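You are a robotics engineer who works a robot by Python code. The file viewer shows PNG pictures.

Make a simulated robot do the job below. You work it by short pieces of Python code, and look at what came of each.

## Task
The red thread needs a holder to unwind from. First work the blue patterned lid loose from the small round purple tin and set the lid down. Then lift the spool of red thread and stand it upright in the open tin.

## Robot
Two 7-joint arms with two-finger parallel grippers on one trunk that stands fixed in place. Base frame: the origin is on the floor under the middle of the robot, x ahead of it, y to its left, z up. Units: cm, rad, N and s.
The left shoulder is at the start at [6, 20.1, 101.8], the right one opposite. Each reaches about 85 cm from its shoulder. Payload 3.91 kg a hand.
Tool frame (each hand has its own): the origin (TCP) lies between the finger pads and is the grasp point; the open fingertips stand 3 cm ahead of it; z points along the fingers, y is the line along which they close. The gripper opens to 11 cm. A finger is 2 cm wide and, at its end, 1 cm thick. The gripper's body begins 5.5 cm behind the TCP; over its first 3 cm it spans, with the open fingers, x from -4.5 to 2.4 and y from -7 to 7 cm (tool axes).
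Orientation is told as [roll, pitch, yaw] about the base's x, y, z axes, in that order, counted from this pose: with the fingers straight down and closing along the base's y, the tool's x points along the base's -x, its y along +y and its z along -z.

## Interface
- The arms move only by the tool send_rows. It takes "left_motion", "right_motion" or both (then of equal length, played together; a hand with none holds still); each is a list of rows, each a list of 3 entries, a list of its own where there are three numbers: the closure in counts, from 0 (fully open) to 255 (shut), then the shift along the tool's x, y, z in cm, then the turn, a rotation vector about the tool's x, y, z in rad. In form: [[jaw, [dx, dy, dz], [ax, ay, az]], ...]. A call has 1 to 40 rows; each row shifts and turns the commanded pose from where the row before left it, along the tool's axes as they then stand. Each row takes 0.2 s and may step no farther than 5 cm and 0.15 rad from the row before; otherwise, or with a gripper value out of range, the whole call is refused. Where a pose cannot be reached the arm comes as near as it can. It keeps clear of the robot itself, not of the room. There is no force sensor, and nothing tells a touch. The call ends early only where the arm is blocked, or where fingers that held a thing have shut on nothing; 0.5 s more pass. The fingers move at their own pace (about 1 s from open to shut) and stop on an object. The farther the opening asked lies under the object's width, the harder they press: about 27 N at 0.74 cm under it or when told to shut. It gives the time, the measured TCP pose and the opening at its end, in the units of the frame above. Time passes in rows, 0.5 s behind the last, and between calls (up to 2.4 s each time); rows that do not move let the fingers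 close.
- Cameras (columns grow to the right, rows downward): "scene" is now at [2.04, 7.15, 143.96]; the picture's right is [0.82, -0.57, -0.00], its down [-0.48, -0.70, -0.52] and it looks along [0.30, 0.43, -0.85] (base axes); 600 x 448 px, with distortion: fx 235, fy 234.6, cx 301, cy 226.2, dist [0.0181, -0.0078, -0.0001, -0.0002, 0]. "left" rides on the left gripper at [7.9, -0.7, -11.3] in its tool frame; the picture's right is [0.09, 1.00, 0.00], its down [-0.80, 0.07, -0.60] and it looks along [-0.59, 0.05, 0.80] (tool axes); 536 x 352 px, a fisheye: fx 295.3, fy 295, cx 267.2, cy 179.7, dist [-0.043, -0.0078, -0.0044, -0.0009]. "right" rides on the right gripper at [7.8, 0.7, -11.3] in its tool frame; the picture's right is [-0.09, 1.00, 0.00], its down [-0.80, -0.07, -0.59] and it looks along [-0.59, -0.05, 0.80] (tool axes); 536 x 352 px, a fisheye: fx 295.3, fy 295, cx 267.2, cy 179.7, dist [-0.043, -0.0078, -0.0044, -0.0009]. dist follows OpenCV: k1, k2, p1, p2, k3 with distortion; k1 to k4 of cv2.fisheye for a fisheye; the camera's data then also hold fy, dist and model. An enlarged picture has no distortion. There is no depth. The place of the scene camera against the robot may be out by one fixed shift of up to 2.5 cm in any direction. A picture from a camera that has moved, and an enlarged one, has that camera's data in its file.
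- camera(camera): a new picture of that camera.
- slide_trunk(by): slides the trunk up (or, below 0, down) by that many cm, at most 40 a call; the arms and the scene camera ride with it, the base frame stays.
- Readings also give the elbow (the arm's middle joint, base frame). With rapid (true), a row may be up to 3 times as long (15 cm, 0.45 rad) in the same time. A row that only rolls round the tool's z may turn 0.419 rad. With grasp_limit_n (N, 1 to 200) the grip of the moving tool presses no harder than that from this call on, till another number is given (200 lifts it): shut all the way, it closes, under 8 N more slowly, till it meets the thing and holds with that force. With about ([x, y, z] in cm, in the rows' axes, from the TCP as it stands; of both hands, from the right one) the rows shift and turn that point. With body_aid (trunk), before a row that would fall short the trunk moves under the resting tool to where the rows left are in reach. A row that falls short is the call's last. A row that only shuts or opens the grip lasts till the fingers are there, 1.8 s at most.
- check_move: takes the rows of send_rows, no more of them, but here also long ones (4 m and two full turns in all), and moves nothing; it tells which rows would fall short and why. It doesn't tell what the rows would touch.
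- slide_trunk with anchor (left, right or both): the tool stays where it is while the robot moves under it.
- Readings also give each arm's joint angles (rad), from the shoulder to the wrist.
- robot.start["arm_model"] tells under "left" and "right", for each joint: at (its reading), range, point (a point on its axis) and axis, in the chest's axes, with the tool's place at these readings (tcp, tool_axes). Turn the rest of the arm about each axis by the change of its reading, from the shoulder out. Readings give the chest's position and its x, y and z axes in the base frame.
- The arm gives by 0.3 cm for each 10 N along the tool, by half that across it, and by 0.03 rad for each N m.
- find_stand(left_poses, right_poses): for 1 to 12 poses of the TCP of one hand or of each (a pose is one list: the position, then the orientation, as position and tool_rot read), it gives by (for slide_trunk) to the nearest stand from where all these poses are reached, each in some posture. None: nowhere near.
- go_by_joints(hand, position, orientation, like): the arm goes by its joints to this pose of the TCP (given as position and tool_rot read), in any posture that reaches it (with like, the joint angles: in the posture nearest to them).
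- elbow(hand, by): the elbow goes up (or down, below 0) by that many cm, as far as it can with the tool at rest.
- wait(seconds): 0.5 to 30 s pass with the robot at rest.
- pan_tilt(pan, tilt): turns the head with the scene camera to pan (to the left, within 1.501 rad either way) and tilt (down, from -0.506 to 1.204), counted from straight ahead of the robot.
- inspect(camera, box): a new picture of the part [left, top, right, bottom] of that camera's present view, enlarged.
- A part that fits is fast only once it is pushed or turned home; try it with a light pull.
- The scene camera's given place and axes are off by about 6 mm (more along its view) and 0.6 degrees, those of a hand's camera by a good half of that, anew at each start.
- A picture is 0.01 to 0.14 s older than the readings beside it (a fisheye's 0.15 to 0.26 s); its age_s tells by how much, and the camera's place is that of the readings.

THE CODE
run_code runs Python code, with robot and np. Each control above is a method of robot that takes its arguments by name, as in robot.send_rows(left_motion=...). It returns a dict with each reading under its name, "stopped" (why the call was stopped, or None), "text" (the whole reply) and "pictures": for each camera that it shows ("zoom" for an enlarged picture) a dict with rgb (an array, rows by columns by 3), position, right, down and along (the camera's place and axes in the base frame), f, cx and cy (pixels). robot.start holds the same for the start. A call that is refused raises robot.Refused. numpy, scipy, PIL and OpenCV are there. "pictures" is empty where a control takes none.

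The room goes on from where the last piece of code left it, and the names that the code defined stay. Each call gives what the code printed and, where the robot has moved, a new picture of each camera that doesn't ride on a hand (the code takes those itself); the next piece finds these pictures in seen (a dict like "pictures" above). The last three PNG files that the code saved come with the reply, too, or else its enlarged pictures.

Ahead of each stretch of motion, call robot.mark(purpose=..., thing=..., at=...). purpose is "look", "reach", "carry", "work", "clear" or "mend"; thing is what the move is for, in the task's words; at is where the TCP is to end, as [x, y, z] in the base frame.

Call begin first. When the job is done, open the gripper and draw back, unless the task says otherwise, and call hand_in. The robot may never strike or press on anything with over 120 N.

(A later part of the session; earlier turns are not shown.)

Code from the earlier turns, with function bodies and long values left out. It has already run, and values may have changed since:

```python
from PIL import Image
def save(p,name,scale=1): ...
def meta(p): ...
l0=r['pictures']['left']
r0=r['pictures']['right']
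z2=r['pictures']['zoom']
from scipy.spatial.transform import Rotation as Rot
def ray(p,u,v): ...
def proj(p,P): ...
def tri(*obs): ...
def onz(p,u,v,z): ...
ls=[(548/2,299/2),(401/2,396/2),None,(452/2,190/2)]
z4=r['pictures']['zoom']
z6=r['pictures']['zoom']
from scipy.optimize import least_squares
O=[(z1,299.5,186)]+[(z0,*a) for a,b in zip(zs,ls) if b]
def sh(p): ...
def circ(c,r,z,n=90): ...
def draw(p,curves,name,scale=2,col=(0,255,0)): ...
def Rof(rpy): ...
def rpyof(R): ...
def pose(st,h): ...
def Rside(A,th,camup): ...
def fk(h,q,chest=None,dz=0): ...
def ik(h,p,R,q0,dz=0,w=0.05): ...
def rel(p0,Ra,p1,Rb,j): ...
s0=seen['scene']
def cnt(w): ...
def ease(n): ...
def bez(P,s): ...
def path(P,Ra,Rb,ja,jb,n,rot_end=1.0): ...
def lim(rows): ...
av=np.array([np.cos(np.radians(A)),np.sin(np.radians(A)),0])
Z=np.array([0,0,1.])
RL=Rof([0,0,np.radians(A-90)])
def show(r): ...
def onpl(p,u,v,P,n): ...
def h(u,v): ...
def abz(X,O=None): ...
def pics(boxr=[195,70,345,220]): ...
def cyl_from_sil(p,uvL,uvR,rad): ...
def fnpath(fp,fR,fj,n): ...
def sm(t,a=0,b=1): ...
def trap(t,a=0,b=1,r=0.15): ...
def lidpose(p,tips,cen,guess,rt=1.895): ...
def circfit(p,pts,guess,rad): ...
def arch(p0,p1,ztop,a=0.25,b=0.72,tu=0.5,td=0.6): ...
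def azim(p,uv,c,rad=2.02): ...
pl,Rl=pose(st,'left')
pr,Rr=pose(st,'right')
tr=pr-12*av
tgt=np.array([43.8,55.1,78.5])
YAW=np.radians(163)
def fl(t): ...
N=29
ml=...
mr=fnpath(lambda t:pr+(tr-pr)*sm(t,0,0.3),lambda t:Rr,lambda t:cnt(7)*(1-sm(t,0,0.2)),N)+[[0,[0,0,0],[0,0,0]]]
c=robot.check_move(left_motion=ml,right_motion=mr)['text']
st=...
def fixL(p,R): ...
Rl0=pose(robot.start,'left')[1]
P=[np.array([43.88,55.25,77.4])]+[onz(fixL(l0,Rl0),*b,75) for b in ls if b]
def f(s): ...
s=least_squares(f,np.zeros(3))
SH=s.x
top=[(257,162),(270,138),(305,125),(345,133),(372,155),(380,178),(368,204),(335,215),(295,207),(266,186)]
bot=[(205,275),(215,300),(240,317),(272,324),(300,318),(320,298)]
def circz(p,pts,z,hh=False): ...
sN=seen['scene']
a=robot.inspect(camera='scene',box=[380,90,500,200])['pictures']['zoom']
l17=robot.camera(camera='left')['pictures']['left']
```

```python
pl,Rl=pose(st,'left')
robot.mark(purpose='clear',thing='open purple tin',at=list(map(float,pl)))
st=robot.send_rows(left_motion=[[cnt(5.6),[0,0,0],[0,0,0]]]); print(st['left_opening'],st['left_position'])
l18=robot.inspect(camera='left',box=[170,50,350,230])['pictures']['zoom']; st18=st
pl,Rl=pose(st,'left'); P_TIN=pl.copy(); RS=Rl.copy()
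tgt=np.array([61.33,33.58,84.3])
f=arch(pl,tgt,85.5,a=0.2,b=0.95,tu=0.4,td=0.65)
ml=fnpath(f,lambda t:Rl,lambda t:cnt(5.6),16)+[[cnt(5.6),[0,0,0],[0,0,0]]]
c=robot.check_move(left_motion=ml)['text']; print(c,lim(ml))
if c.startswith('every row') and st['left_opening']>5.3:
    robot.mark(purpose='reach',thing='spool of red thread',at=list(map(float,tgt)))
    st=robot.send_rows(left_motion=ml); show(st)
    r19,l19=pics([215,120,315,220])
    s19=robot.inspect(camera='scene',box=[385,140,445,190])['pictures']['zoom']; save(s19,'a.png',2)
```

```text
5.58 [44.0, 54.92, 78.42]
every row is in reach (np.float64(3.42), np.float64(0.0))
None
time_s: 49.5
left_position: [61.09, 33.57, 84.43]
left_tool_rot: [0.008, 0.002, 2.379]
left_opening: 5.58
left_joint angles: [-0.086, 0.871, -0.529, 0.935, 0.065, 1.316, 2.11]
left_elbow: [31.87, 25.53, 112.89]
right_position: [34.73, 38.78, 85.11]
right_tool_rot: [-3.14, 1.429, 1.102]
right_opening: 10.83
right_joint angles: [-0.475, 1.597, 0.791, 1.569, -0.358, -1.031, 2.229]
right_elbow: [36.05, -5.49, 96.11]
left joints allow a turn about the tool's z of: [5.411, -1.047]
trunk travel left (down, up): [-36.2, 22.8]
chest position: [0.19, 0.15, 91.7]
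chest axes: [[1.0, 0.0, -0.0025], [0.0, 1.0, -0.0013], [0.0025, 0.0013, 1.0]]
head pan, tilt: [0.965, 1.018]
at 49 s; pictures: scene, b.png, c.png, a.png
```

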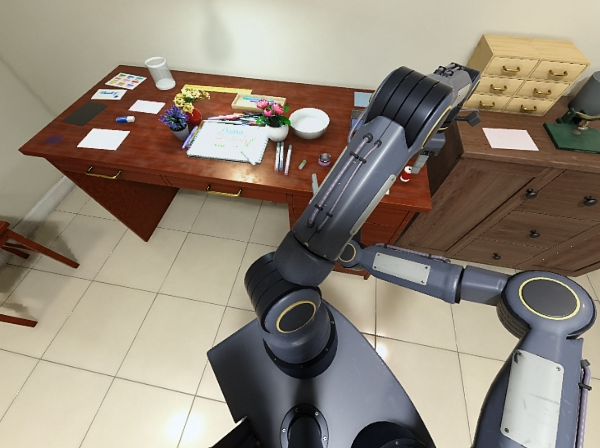

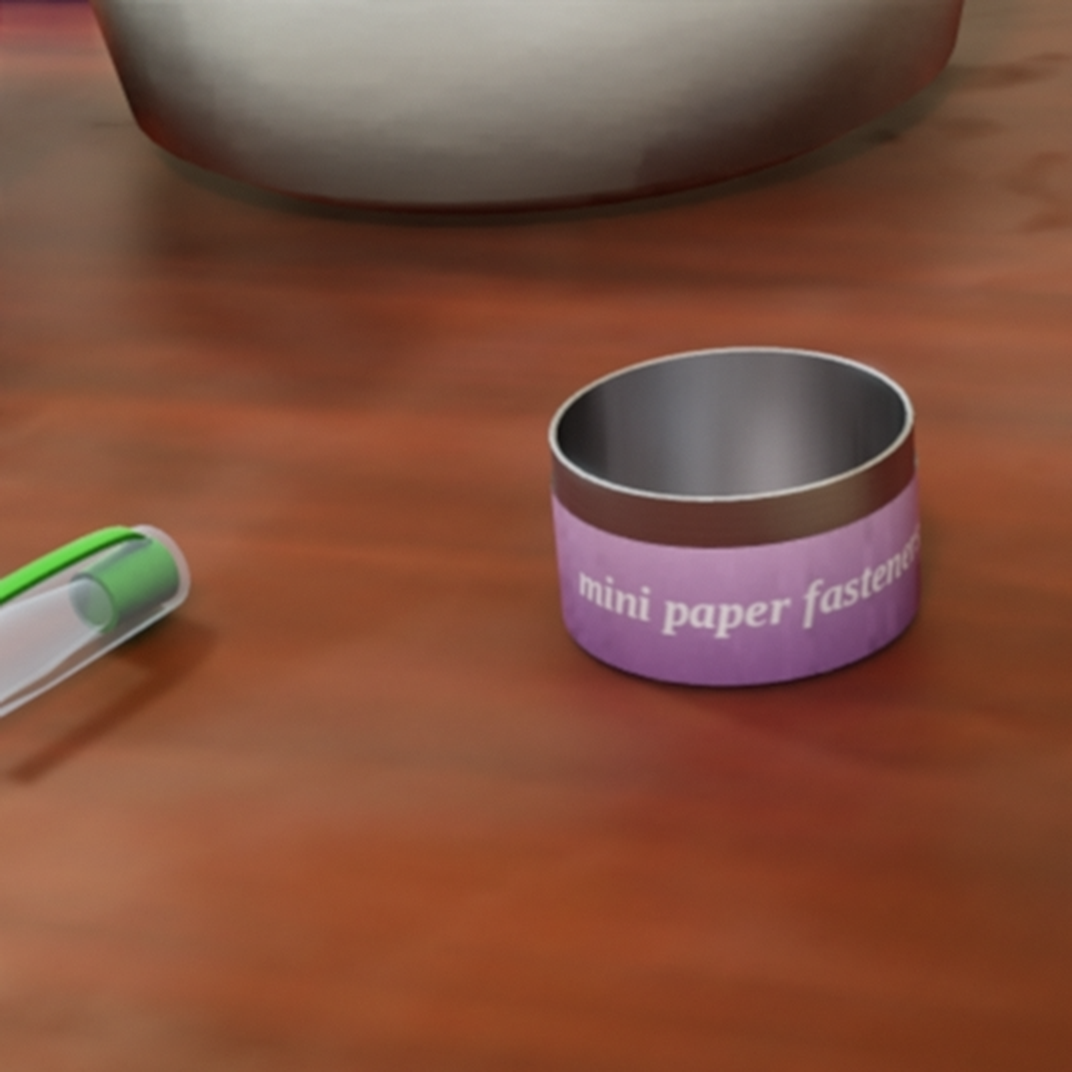

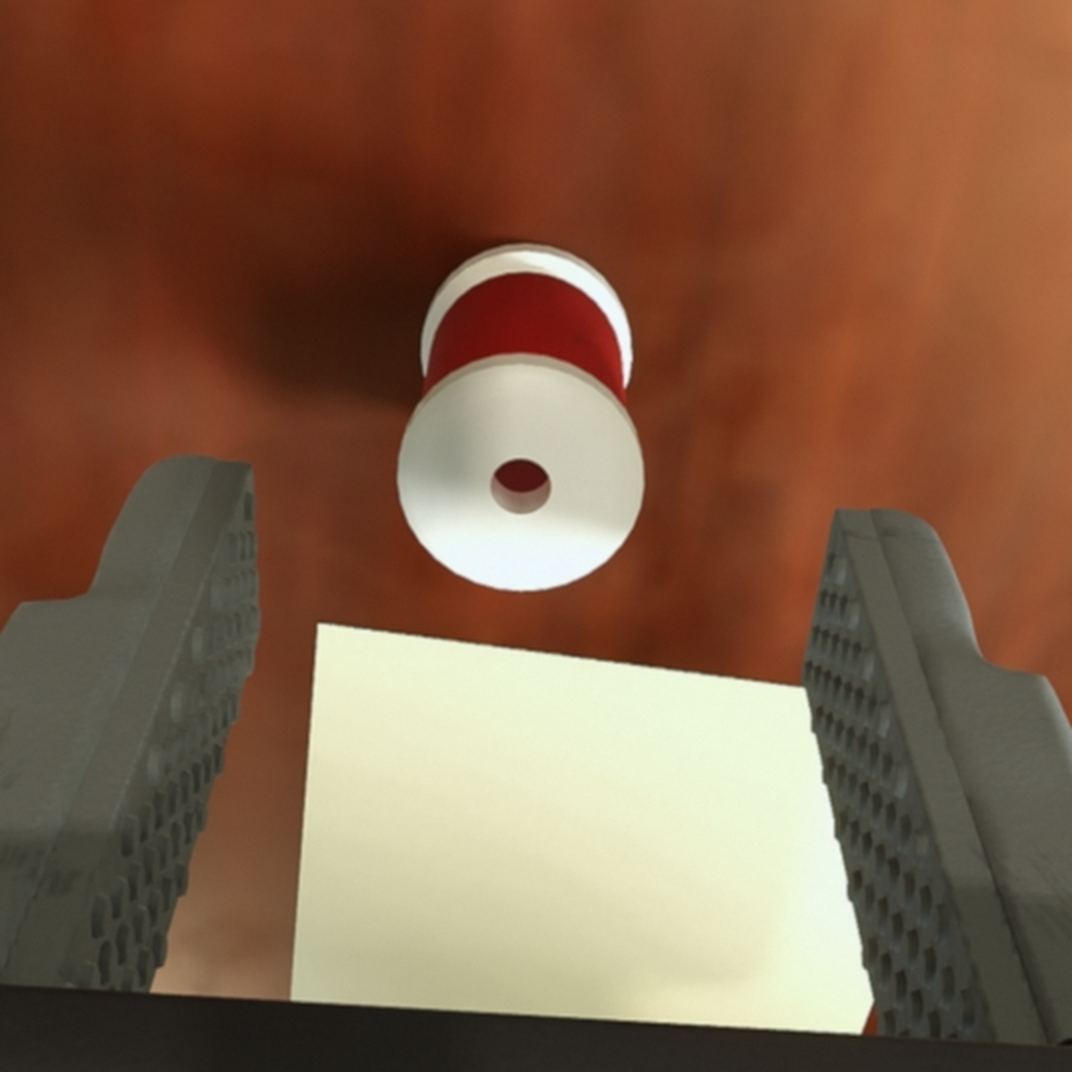

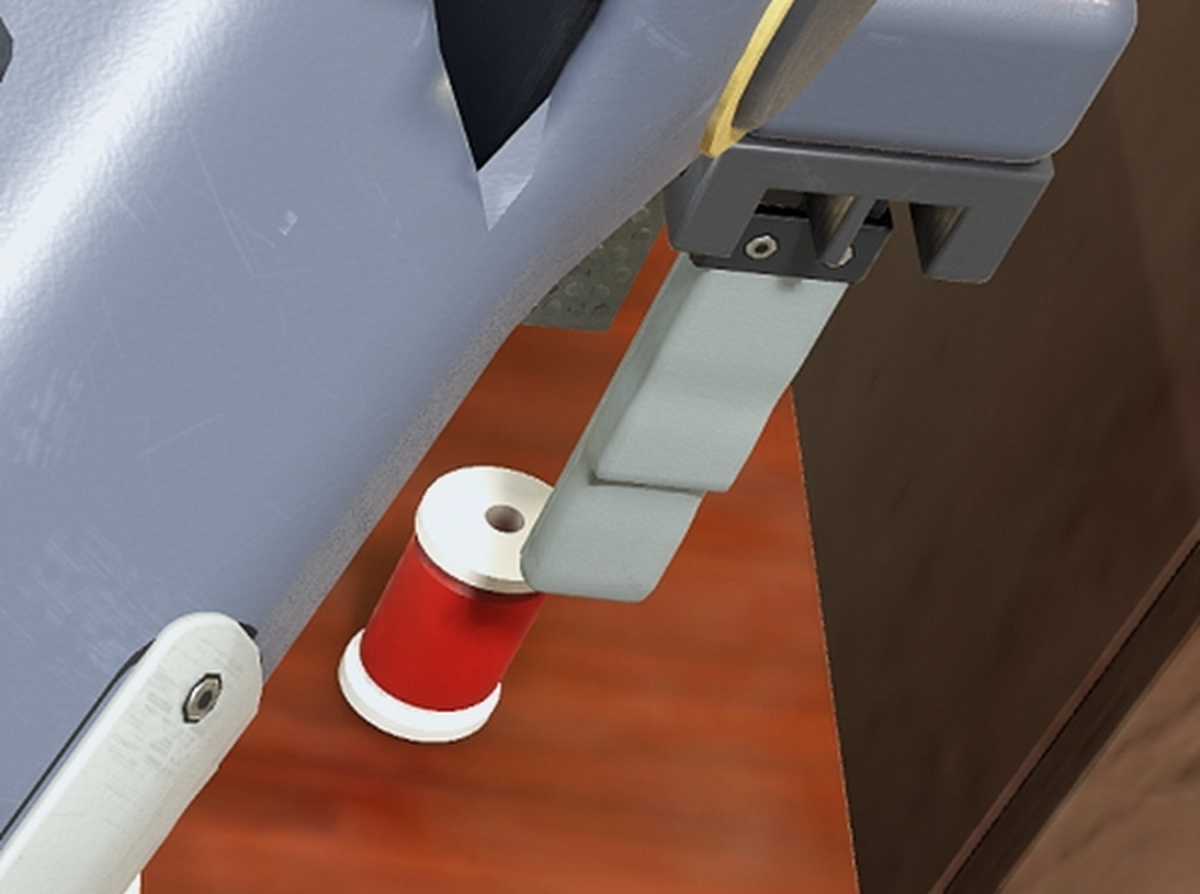

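```python
pl,Rl=pose(st,'left')
topS=[(398,480),(415,415),(465,373),(520,363),(580,378),(625,420),(644,480),(628,535),(580,578),(520,591),(460,577),(415,535)]
botS=[(421,345),(432,298),(470,258),(527,243),(580,258),(617,295),(632,345)]
q=fixL(l19,Rl)
print('bottom',circz(q,botS,75.05,True))
for z in (78.8,79,79.2,79.4): print(z,circz(q,topS,z,True),onz(q,*h(521,486),z).round(2))
print('thread',circz(q,[(432,340),(450,303),(485,280),(527,272),(570,282),(605,312),(621,350)],75.4,True))
print(pl)
```

```text
bottom [60.97 33.79  1.44]
78.8 [60.81 33.9   1.45] [60.77 33.93 78.8 ]
79 [60.88 33.84  1.44] [60.84 33.86 79.  ]
79.2 [60.95 33.77  1.42] [60.91 33.8  79.2 ]
79.4 [61.02 33.71  1.4 ] [60.98 33.73 79.4 ]
thread [60.87 33.88  1.31]
[61.09 33.57 84.43]
at 49 s; pictures: none, as the robot has not moved
```

```python
tgt=np.array([60.95,33.78,80.8])
robot.mark(purpose='reach',thing='spool of red thread',at=list(map(float,tgt)))
ml=path([pl,tgt+2*Z,tgt],Rl,Rl,cnt(5.6),cnt(3.9),5)+[[cnt(3.9),[0,0,0],[0,0,0]],[255,[0,0,0],[0,0,0]]]
st=robot.send_rows(left_motion=ml,grasp_limit_n=4); show(st)
st20=st
l20=robot.inspect(camera='left',box=[170,50,350,230])['pictures']['zoom']; save(l20,'c.png',2)
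s20=robot.inspect(camera='scene',box=[385,140,445,190])['pictures']['zoom']; save(s20,'a.png',2)
```

```text
None
time_s: 52.2
left_position: [60.65, 33.92, 80.67]
left_tool_rot: [0.006, 0.006, 2.377]
left_opening: 2.71
left_joint angles: [-0.066, 0.897, -0.524, 1.004, 0.075, 1.216, 2.093]
left_elbow: [32.46, 25.72, 112.11]
right_position: [34.73, 38.78, 85.11]
right_tool_rot: [-3.141, 1.429, 1.102]
right_opening: 10.83
right_joint angles: [-0.475, 1.597, 0.791, 1.569, -0.358, -1.031, 2.229]
right_elbow: [36.05, -5.49, 96.11]
left joints allow a turn about the tool's z of: [5.585, -1.047]
trunk travel left (down, up): [-36.2, 22.8]
chest position: [0.19, 0.15, 91.7]
chest axes: [[1.0, 0.0, -0.0024], [0.0, 1.0, -0.0014], [0.0024, 0.0014, 1.0]]
head pan, tilt: [0.965, 1.018]
at 52 s; pictures: scene, c.png, a.png
```

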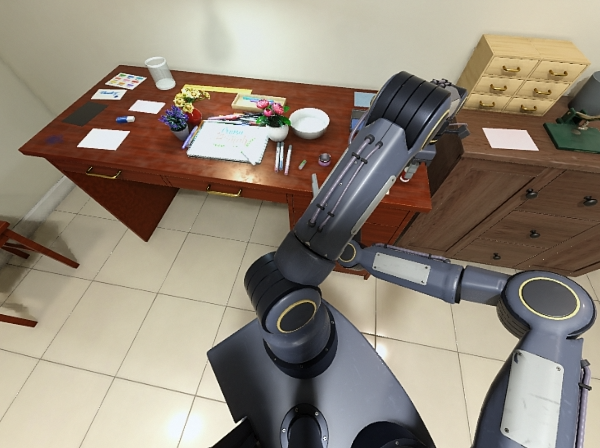

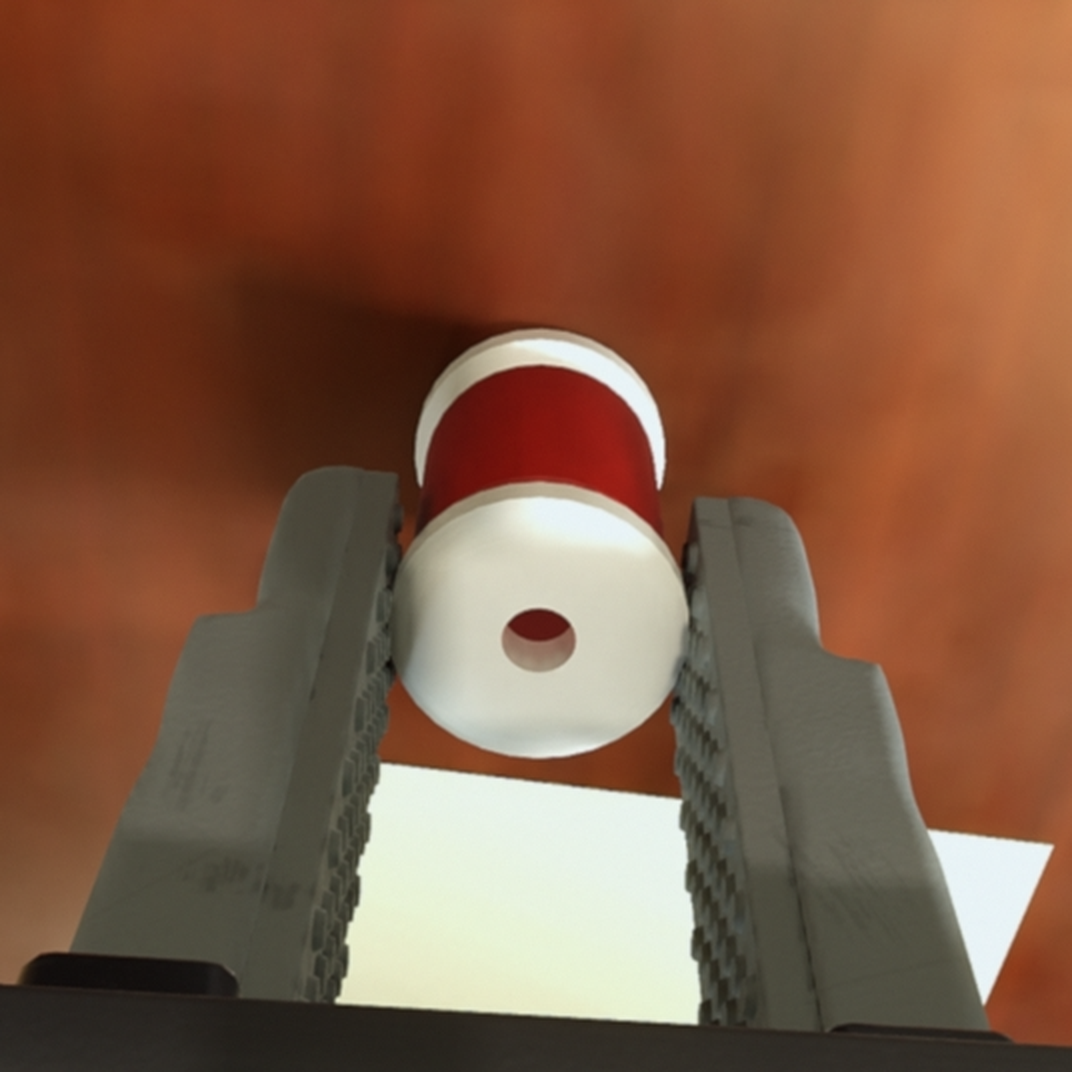

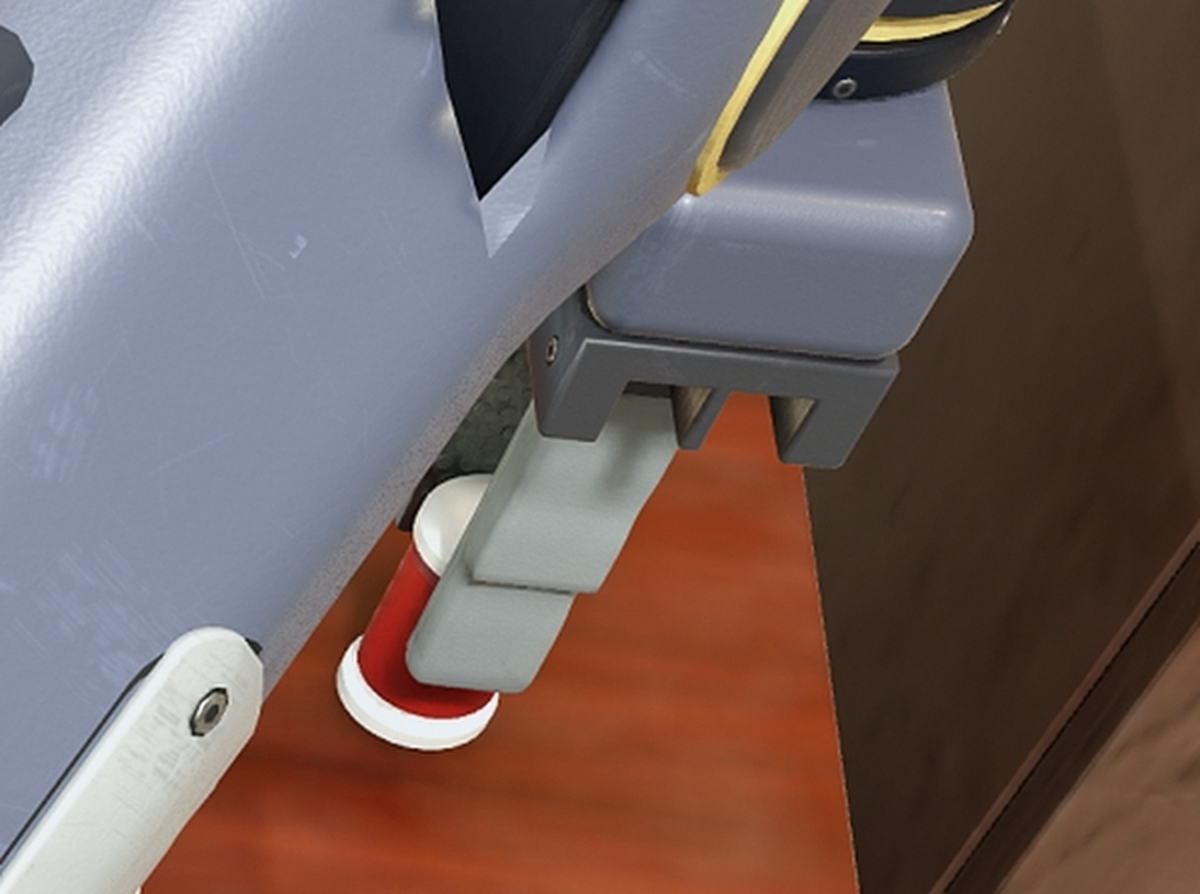

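```python
pl,Rl=pose(st,'left')
robot.mark(purpose='carry',thing='spool of red thread',at=[43.95,55.0,84.3])
st=robot.send_rows(left_motion=path([pl,pl+0.9*Z],Rl,Rl,255,255,3)); print(st['stopped'],st['left_opening'],st['left_position'])
l21=robot.inspect(camera='left',box=[170,50,350,230])['pictures']['zoom']; save(l21,'c.png',2)
```

```text
None 2.71 [60.9, 33.78, 81.58]
at 53 s; pictures: scene, c.png
```

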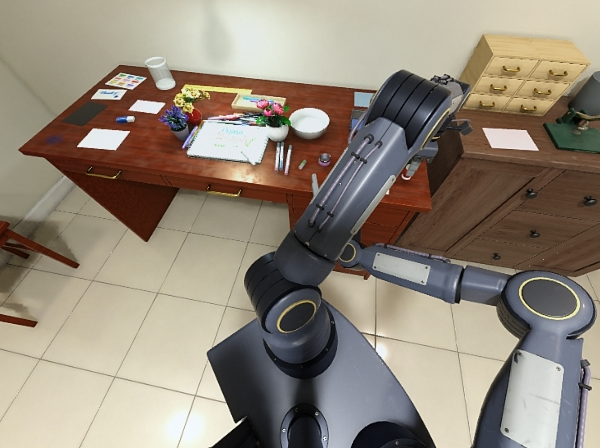

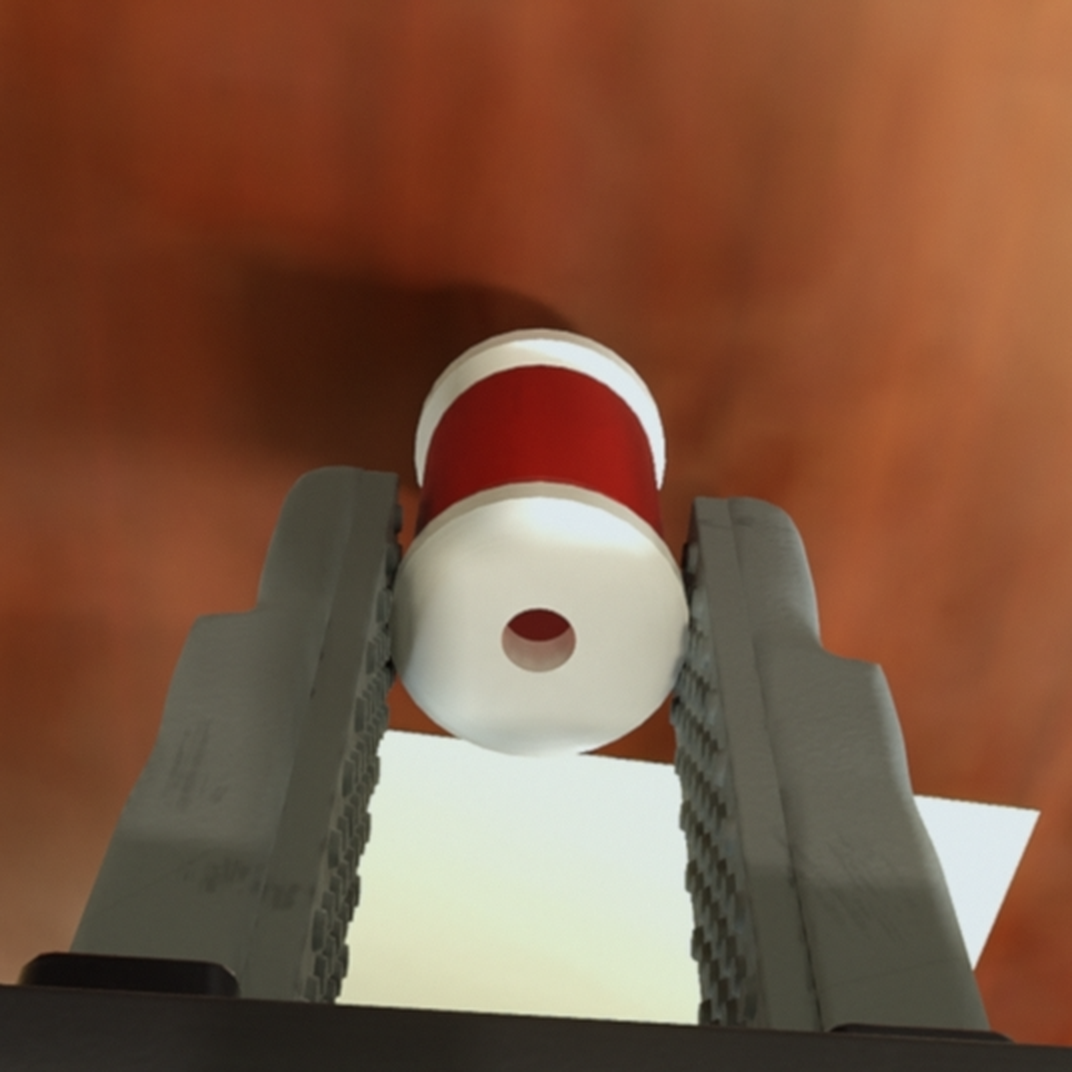

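```python
pl,Rl=pose(st,'left')
tgt=np.array([43.95,54.97,84.0])
f=arch(pl,tgt,85.5,a=0.05,b=0.92,tu=0.4,td=0.65)
ml=fnpath(f,lambda t:Rl,lambda t:255,15)+[[255,[0,0,0],[0,0,0]]]
c=robot.check_move(left_motion=ml)['text']; print(c,lim(ml))
if c.startswith('every row'):
    robot.mark(purpose='carry',thing='spool of red thread',at=list(map(float,tgt)))
    st=robot.send_rows(left_motion=ml); show(st)
    r22,l22=pics([230,100,330,200])
```

```text
every row is in reach (np.float64(3.11), np.float64(0.0))
None
time_s: 56.6
left_position: [44.05, 55.03, 83.97]
left_tool_rot: [0.006, 0.006, 2.377]
left_opening: 2.71
left_joint angles: [0.288, 0.565, -0.59, 1.236, 0.063, 1.175, 1.593]
left_elbow: [23.23, 34.78, 117.0]
right_position: [34.73, 38.78, 85.11]
right_tool_rot: [-3.141, 1.429, 1.102]
right_opening: 10.83
right_joint angles: [-0.473, 1.597, 0.791, 1.571, -0.36, -1.031, 2.229]
right_elbow: [36.25, -5.22, 96.23]
left joints allow a turn about the tool's z of: [5.061, -1.92]
trunk travel left (down, up): [-36.2, 22.8]
chest position: [0.15, 0.2, 91.7]
chest axes: [[1.0, 0.0, -0.002], [0.0, 1.0, -0.0019], [0.002, 0.0019, 1.0]]
head pan, tilt: [0.965, 1.018]
at 57 s; pictures: scene, b.png, c.png
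```

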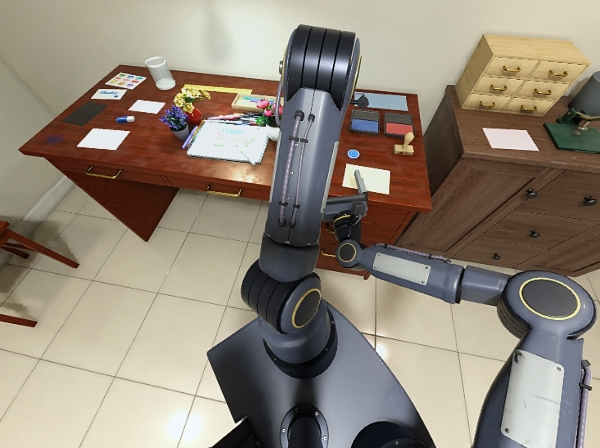

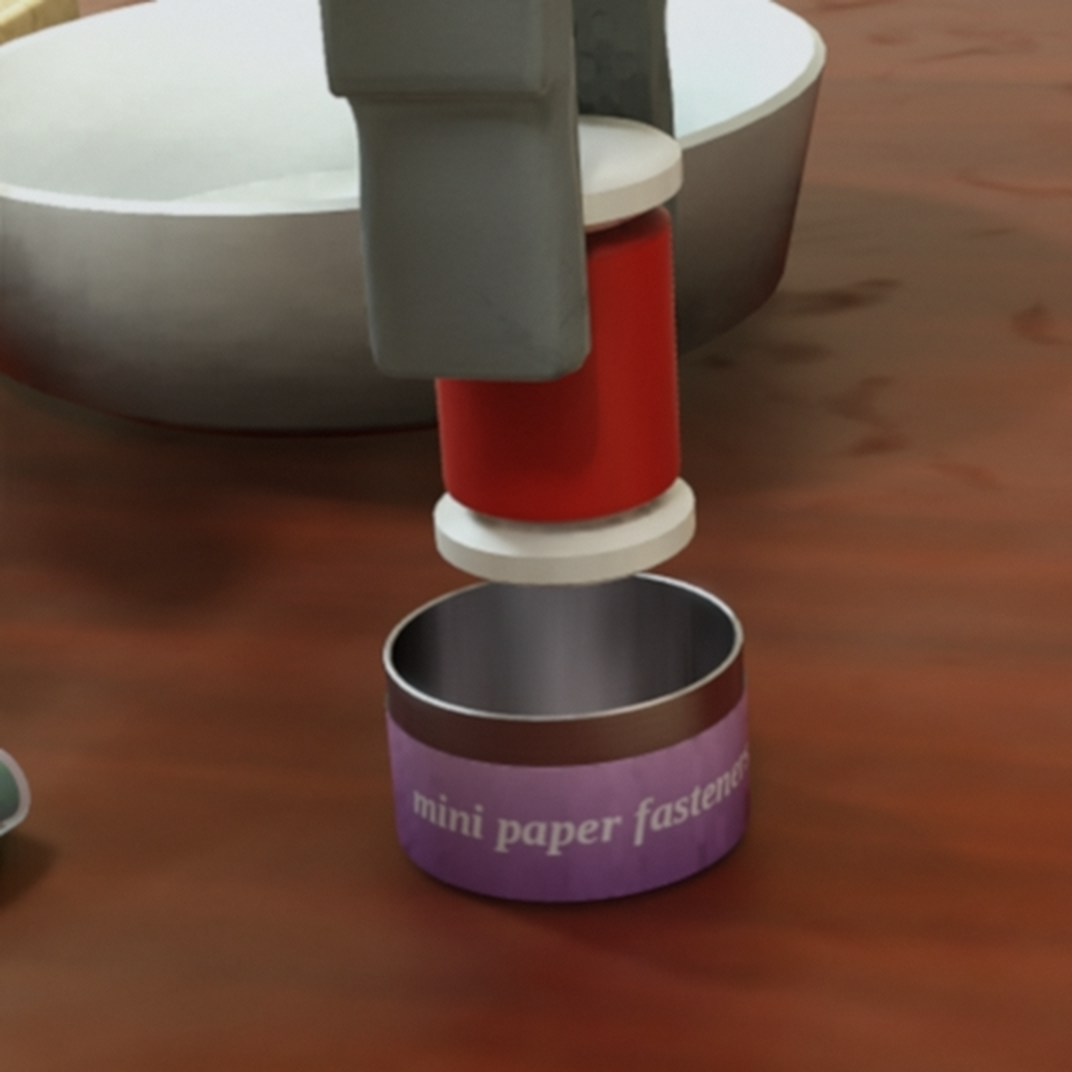

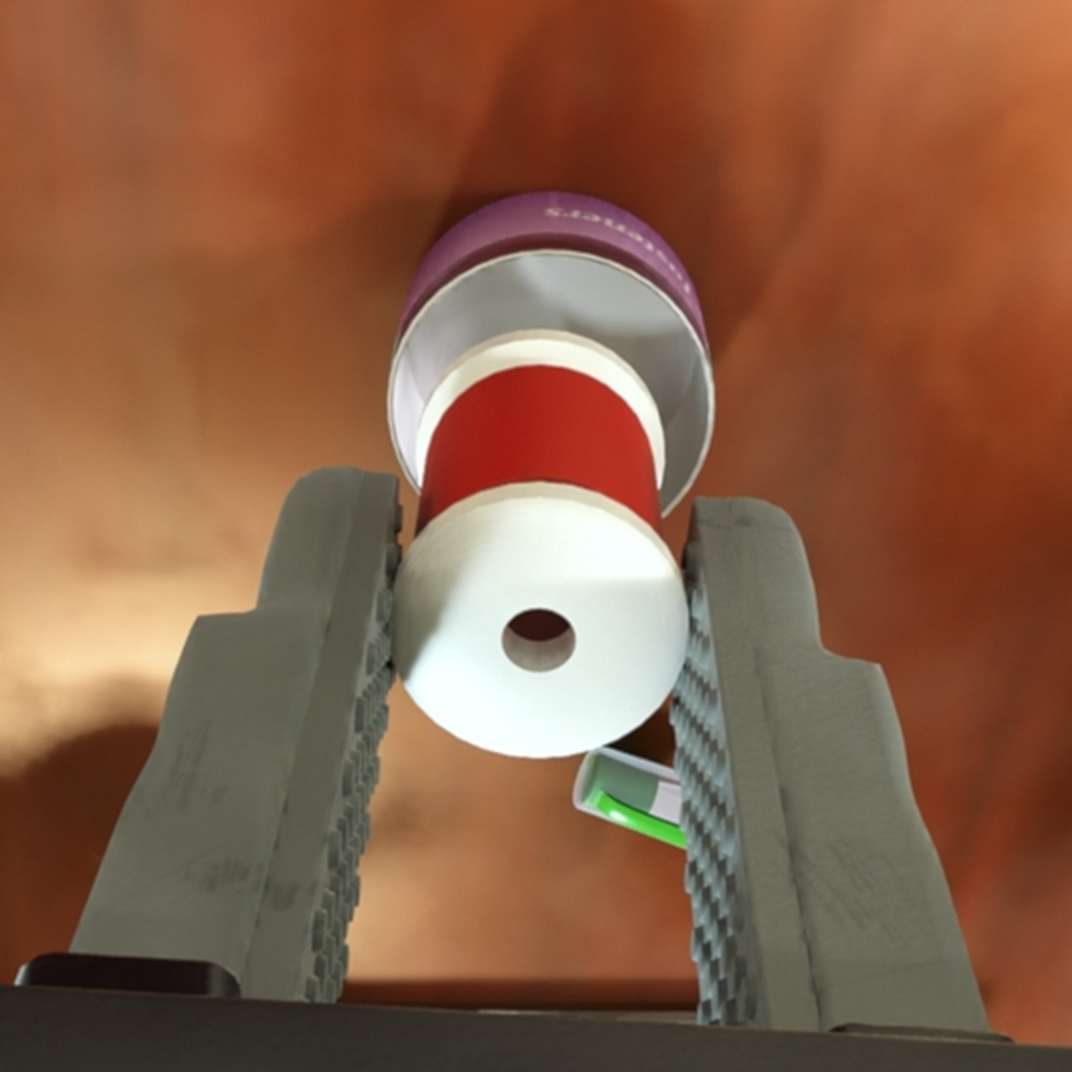

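```python
pl,Rl=pose(st,'left')
tgt=pl+Rl@np.array([-0.03,0.14,0]); tgt[2]=80.78
robot.mark(purpose='carry',thing='spool of red thread',at=list(map(float,tgt)))
st=robot.send_rows(left_motion=path([pl,tgt+2*Z,tgt],Rl,Rl,255,255,7)+[[255,[0,0,0],[0,0,0]]]); show(st)
r23,l23=pics([230,100,330,200])
```

```text
None
time_s: 58.3
left_position: [44.07, 54.85, 81.05]
left_tool_rot: [0.004, 0.008, 2.377]
left_opening: 2.71
left_joint angles: [0.311, 0.606, -0.579, 1.269, 0.082, 1.101, 1.583]
left_elbow: [24.38, 35.19, 115.67]
right_position: [34.72, 38.76, 85.12]
right_tool_rot: [-3.141, 1.429, 1.102]
right_opening: 10.83
right_joint angles: [-0.475, 1.597, 0.791, 1.571, -0.36, -1.031, 2.229]
right_elbow: [35.98, -5.17, 96.16]
left joints allow a turn about the tool's z of: [5.061, -1.92]
trunk travel left (down, up): [-36.2, 22.8]
chest position: [0.21, 0.07, 91.68]
chest axes: [[1.0, 0.0, -0.0018], [0.0, 1.0, -0.0016], [0.0018, 0.0016, 1.0]]
head pan, tilt: [0.965, 1.018]
at 58 s; pictures: scene, b.png, c.png
```

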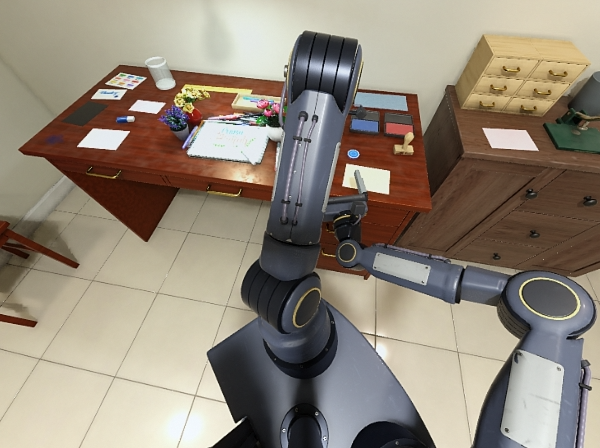

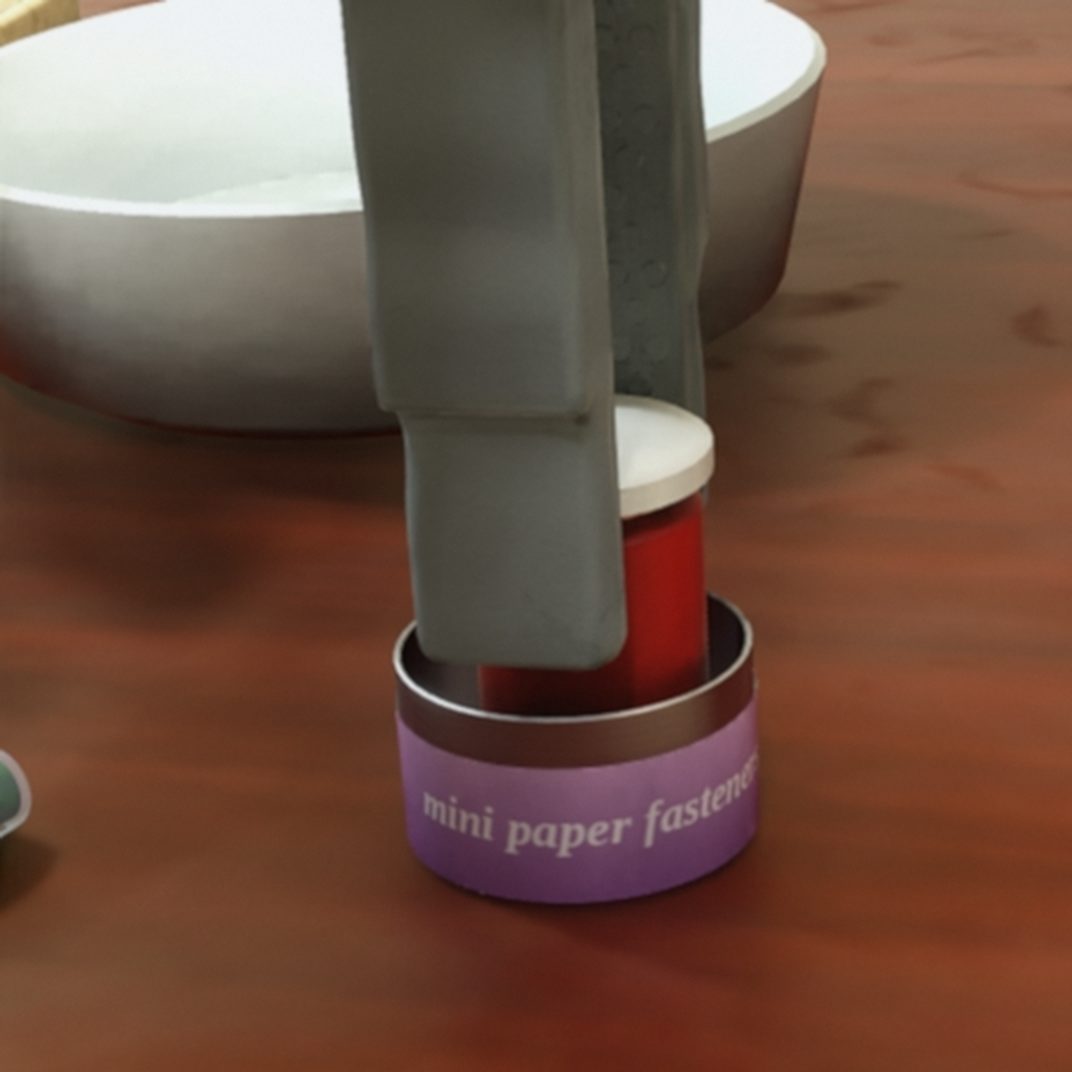

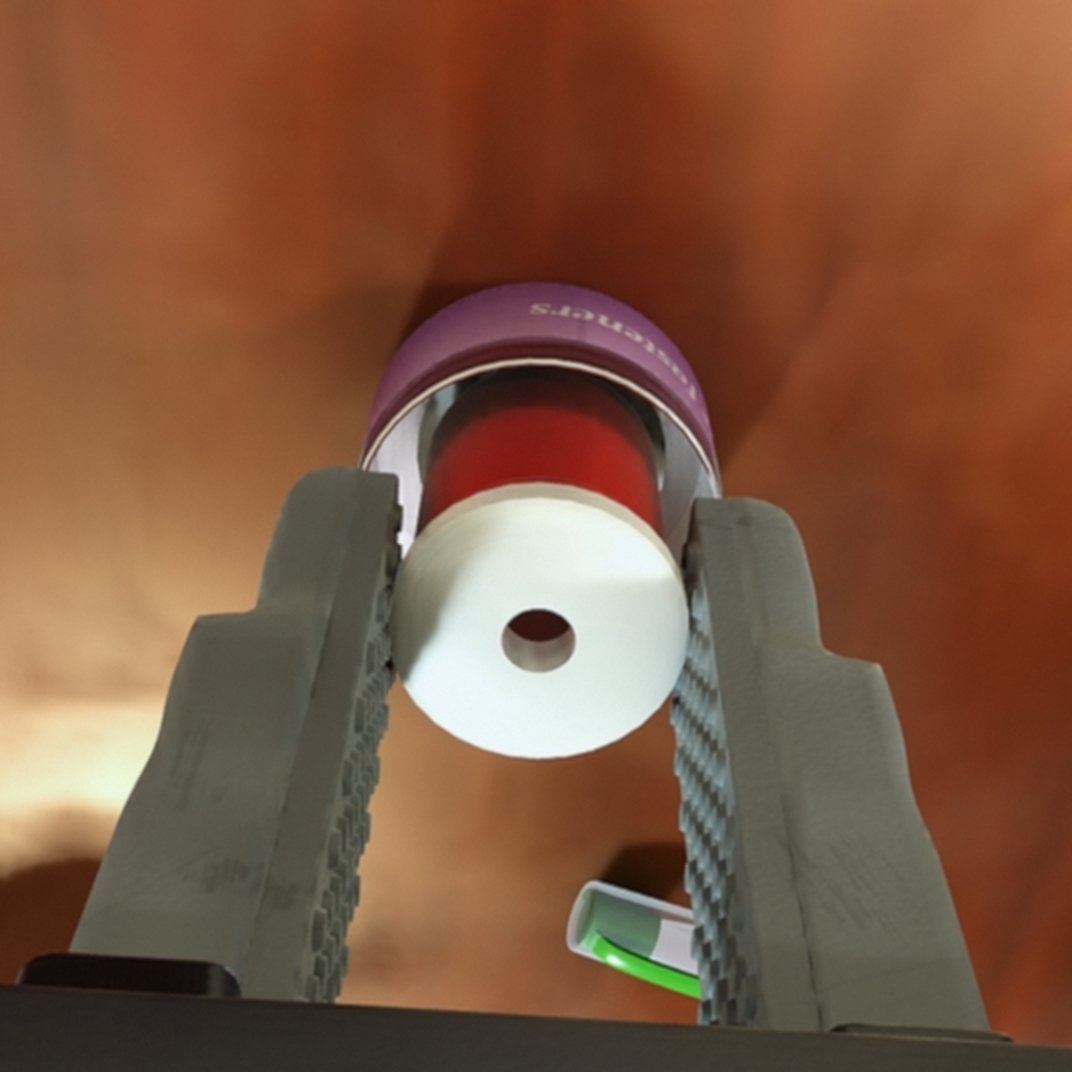

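```python
pl,Rl=pose(st,'left')
ct,zt=cyl_from_sil(r23,h(393,659),h(753,636),1.98); print('rim',ct,zt)
print('rim z',onpl(r23,*h(573,648),np.r_[ct,0],av).round(2),'base z',onpl(r23,*h(582,829),np.r_[ct,0],av).round(2))
print('spool top now',onpl(r23,*h(713,440),np.r_[ct,0],av).round(2))
print('hover: top',onpl(r22,*h(681,156),np.r_[ct,0]+0.14*av,av).round(2),'foot',onpl(r22,*h(695,527),np.r_[ct,0]+0.14*av,av).round(2))
```

```text
rim [44.10347862 54.51899538] [np.float64(77.2), np.float64(77.18)]
rim z [44.11 54.52 77.12] base z [44.08 54.53 74.86]
spool top now [45.56 53.78 79.43]
hover: top [45.45 53.99 82.46] foot [45.43 54.   78.39]
at 58 s; pictures: none, as the robot has not moved
```

```python
robot.mark(purpose='carry',thing='spool of red thread',at=list(map(float,tgt-0.25*Z)))
st=robot.send_rows(left_motion=[[255,[-0.05,0,0.13],[0,0,0]],[255,[-0.03,0,0.12],[0,0,0]],[255,[0,0,0],[0,0,0]]]); print(st['stopped'],st['left_position'],st['left_opening'])
r24,l24=pics([230,100,330,200])
```

```text
None [44.02, 54.92, 80.98] 2.78
at 59 s; pictures: scene, b.png, c.png
```

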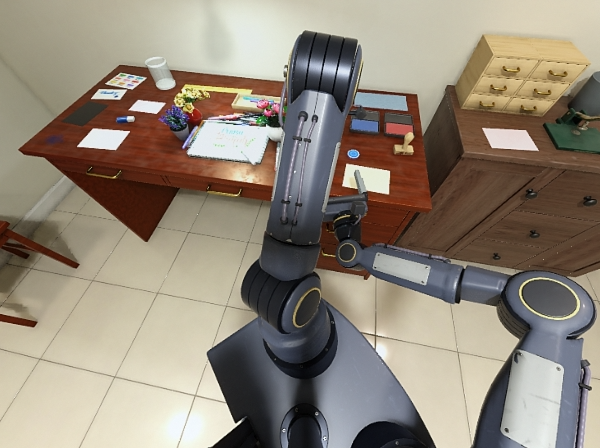

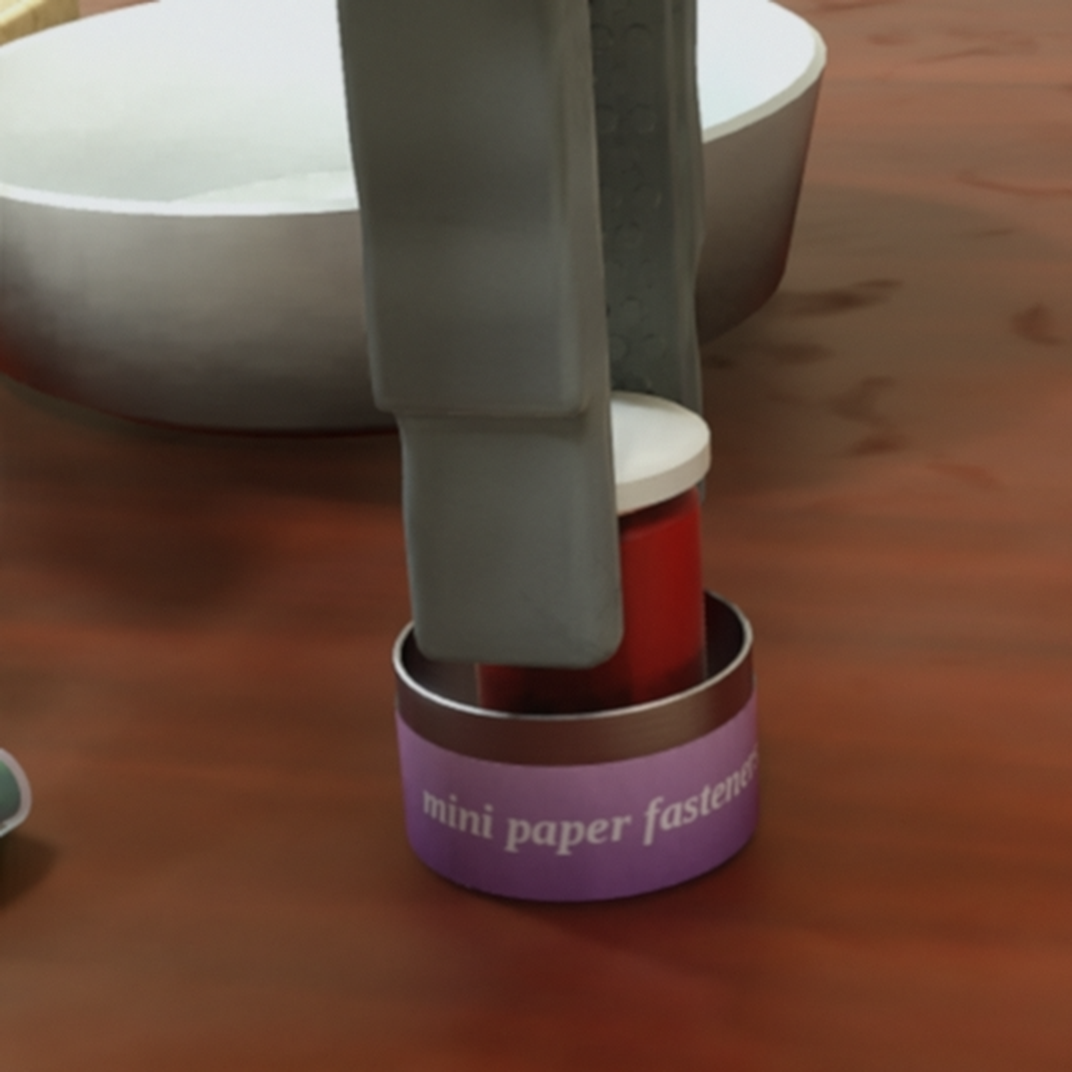

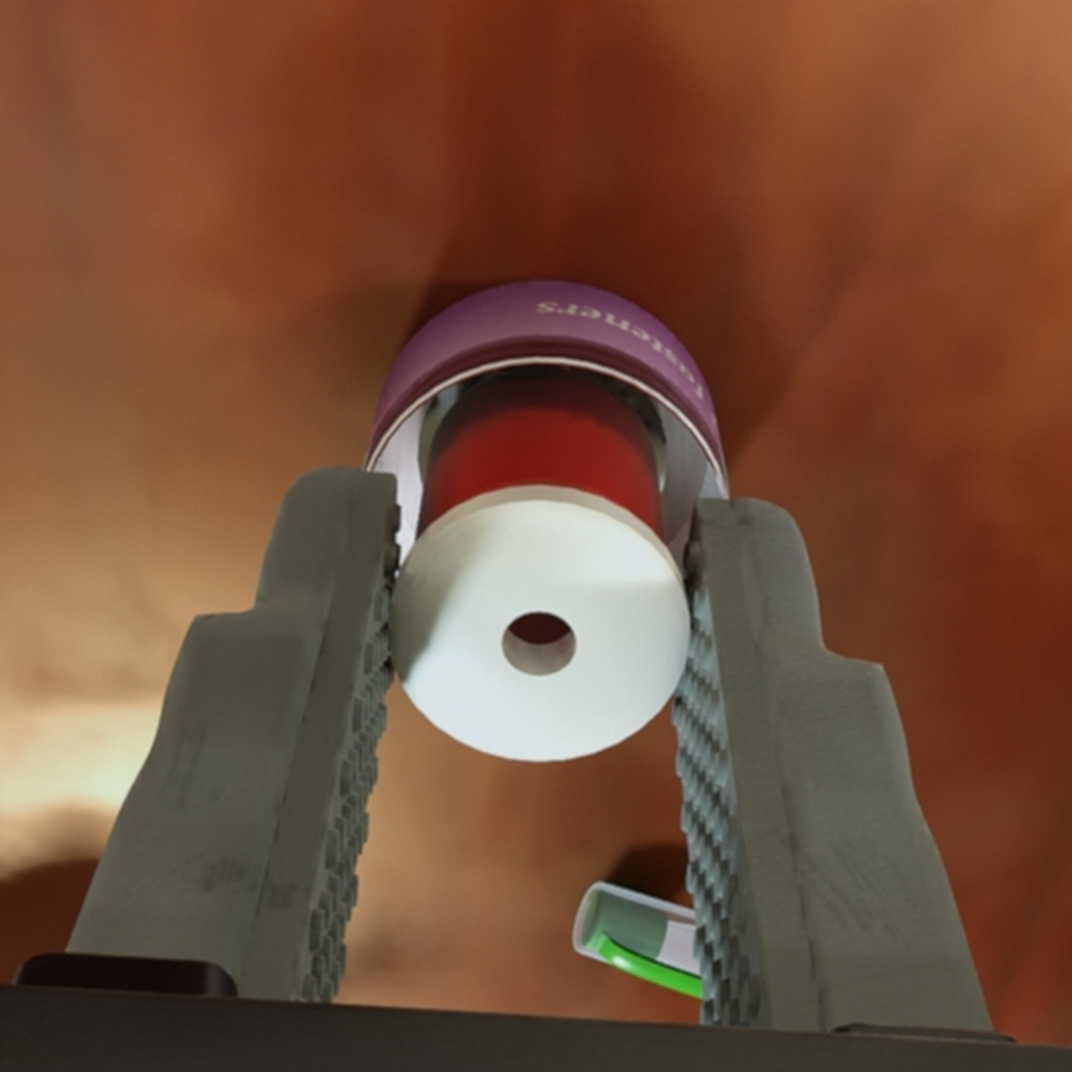

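```python
pl,Rl=pose(st,'left')
robot.mark(purpose='clear',thing='spool of red thread',at=list(map(float,pl+12*Z)))
ml=[[cnt(5.5),[0,0,-0.3],[0,0,0]],[cnt(6),[0,0,0],[0,0,0]]]
st=robot.send_rows(left_motion=ml); print(st['stopped'],st['left_position'],st['left_opening'])
if st['left_opening']>5:
    pl,Rl=pose(st,'left')
    st=robot.send_rows(left_motion=path([pl,pl+12*Z],Rl,Rl,cnt(6),0,8)); show(st)
r25,l25=pics([230,110,330,210])
r26=robot.camera(camera='right')['pictures']['right']; save(r26,'a.png',2)
```

```text
None [43.93, 55.07, 80.76] 5.94
None
time_s: 61.8
left_position: [44.09, 55.07, 92.85]
left_tool_rot: [0.003, 0.01, 2.376]
left_opening: 10.76
left_joint angles: [0.239, 0.49, -0.609, 1.07, 0.03, 1.415, 1.618]
left_elbow: [21.36, 33.58, 118.56]
right_position: [34.73, 38.78, 85.12]
right_tool_rot: [-3.14, 1.43, 1.102]
right_opening: 10.83
right_joint angles: [-0.473, 1.597, 0.791, 1.571, -0.36, -1.031, 2.229]
right_elbow: [36.01, -5.43, 96.23]
left joints allow a turn about the tool's z of: [4.887, -1.745]
trunk travel left (down, up): [-36.2, 22.8]
chest position: [0.22, 0.09, 91.67]
chest axes: [[1.0, 0.0, -0.0019], [0.0, 1.0, -0.0018], [0.0019, 0.0018, 1.0]]
head pan, tilt: [0.965, 1.018]
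at 62 s; pictures: scene, b.png, c.png, a.png
```

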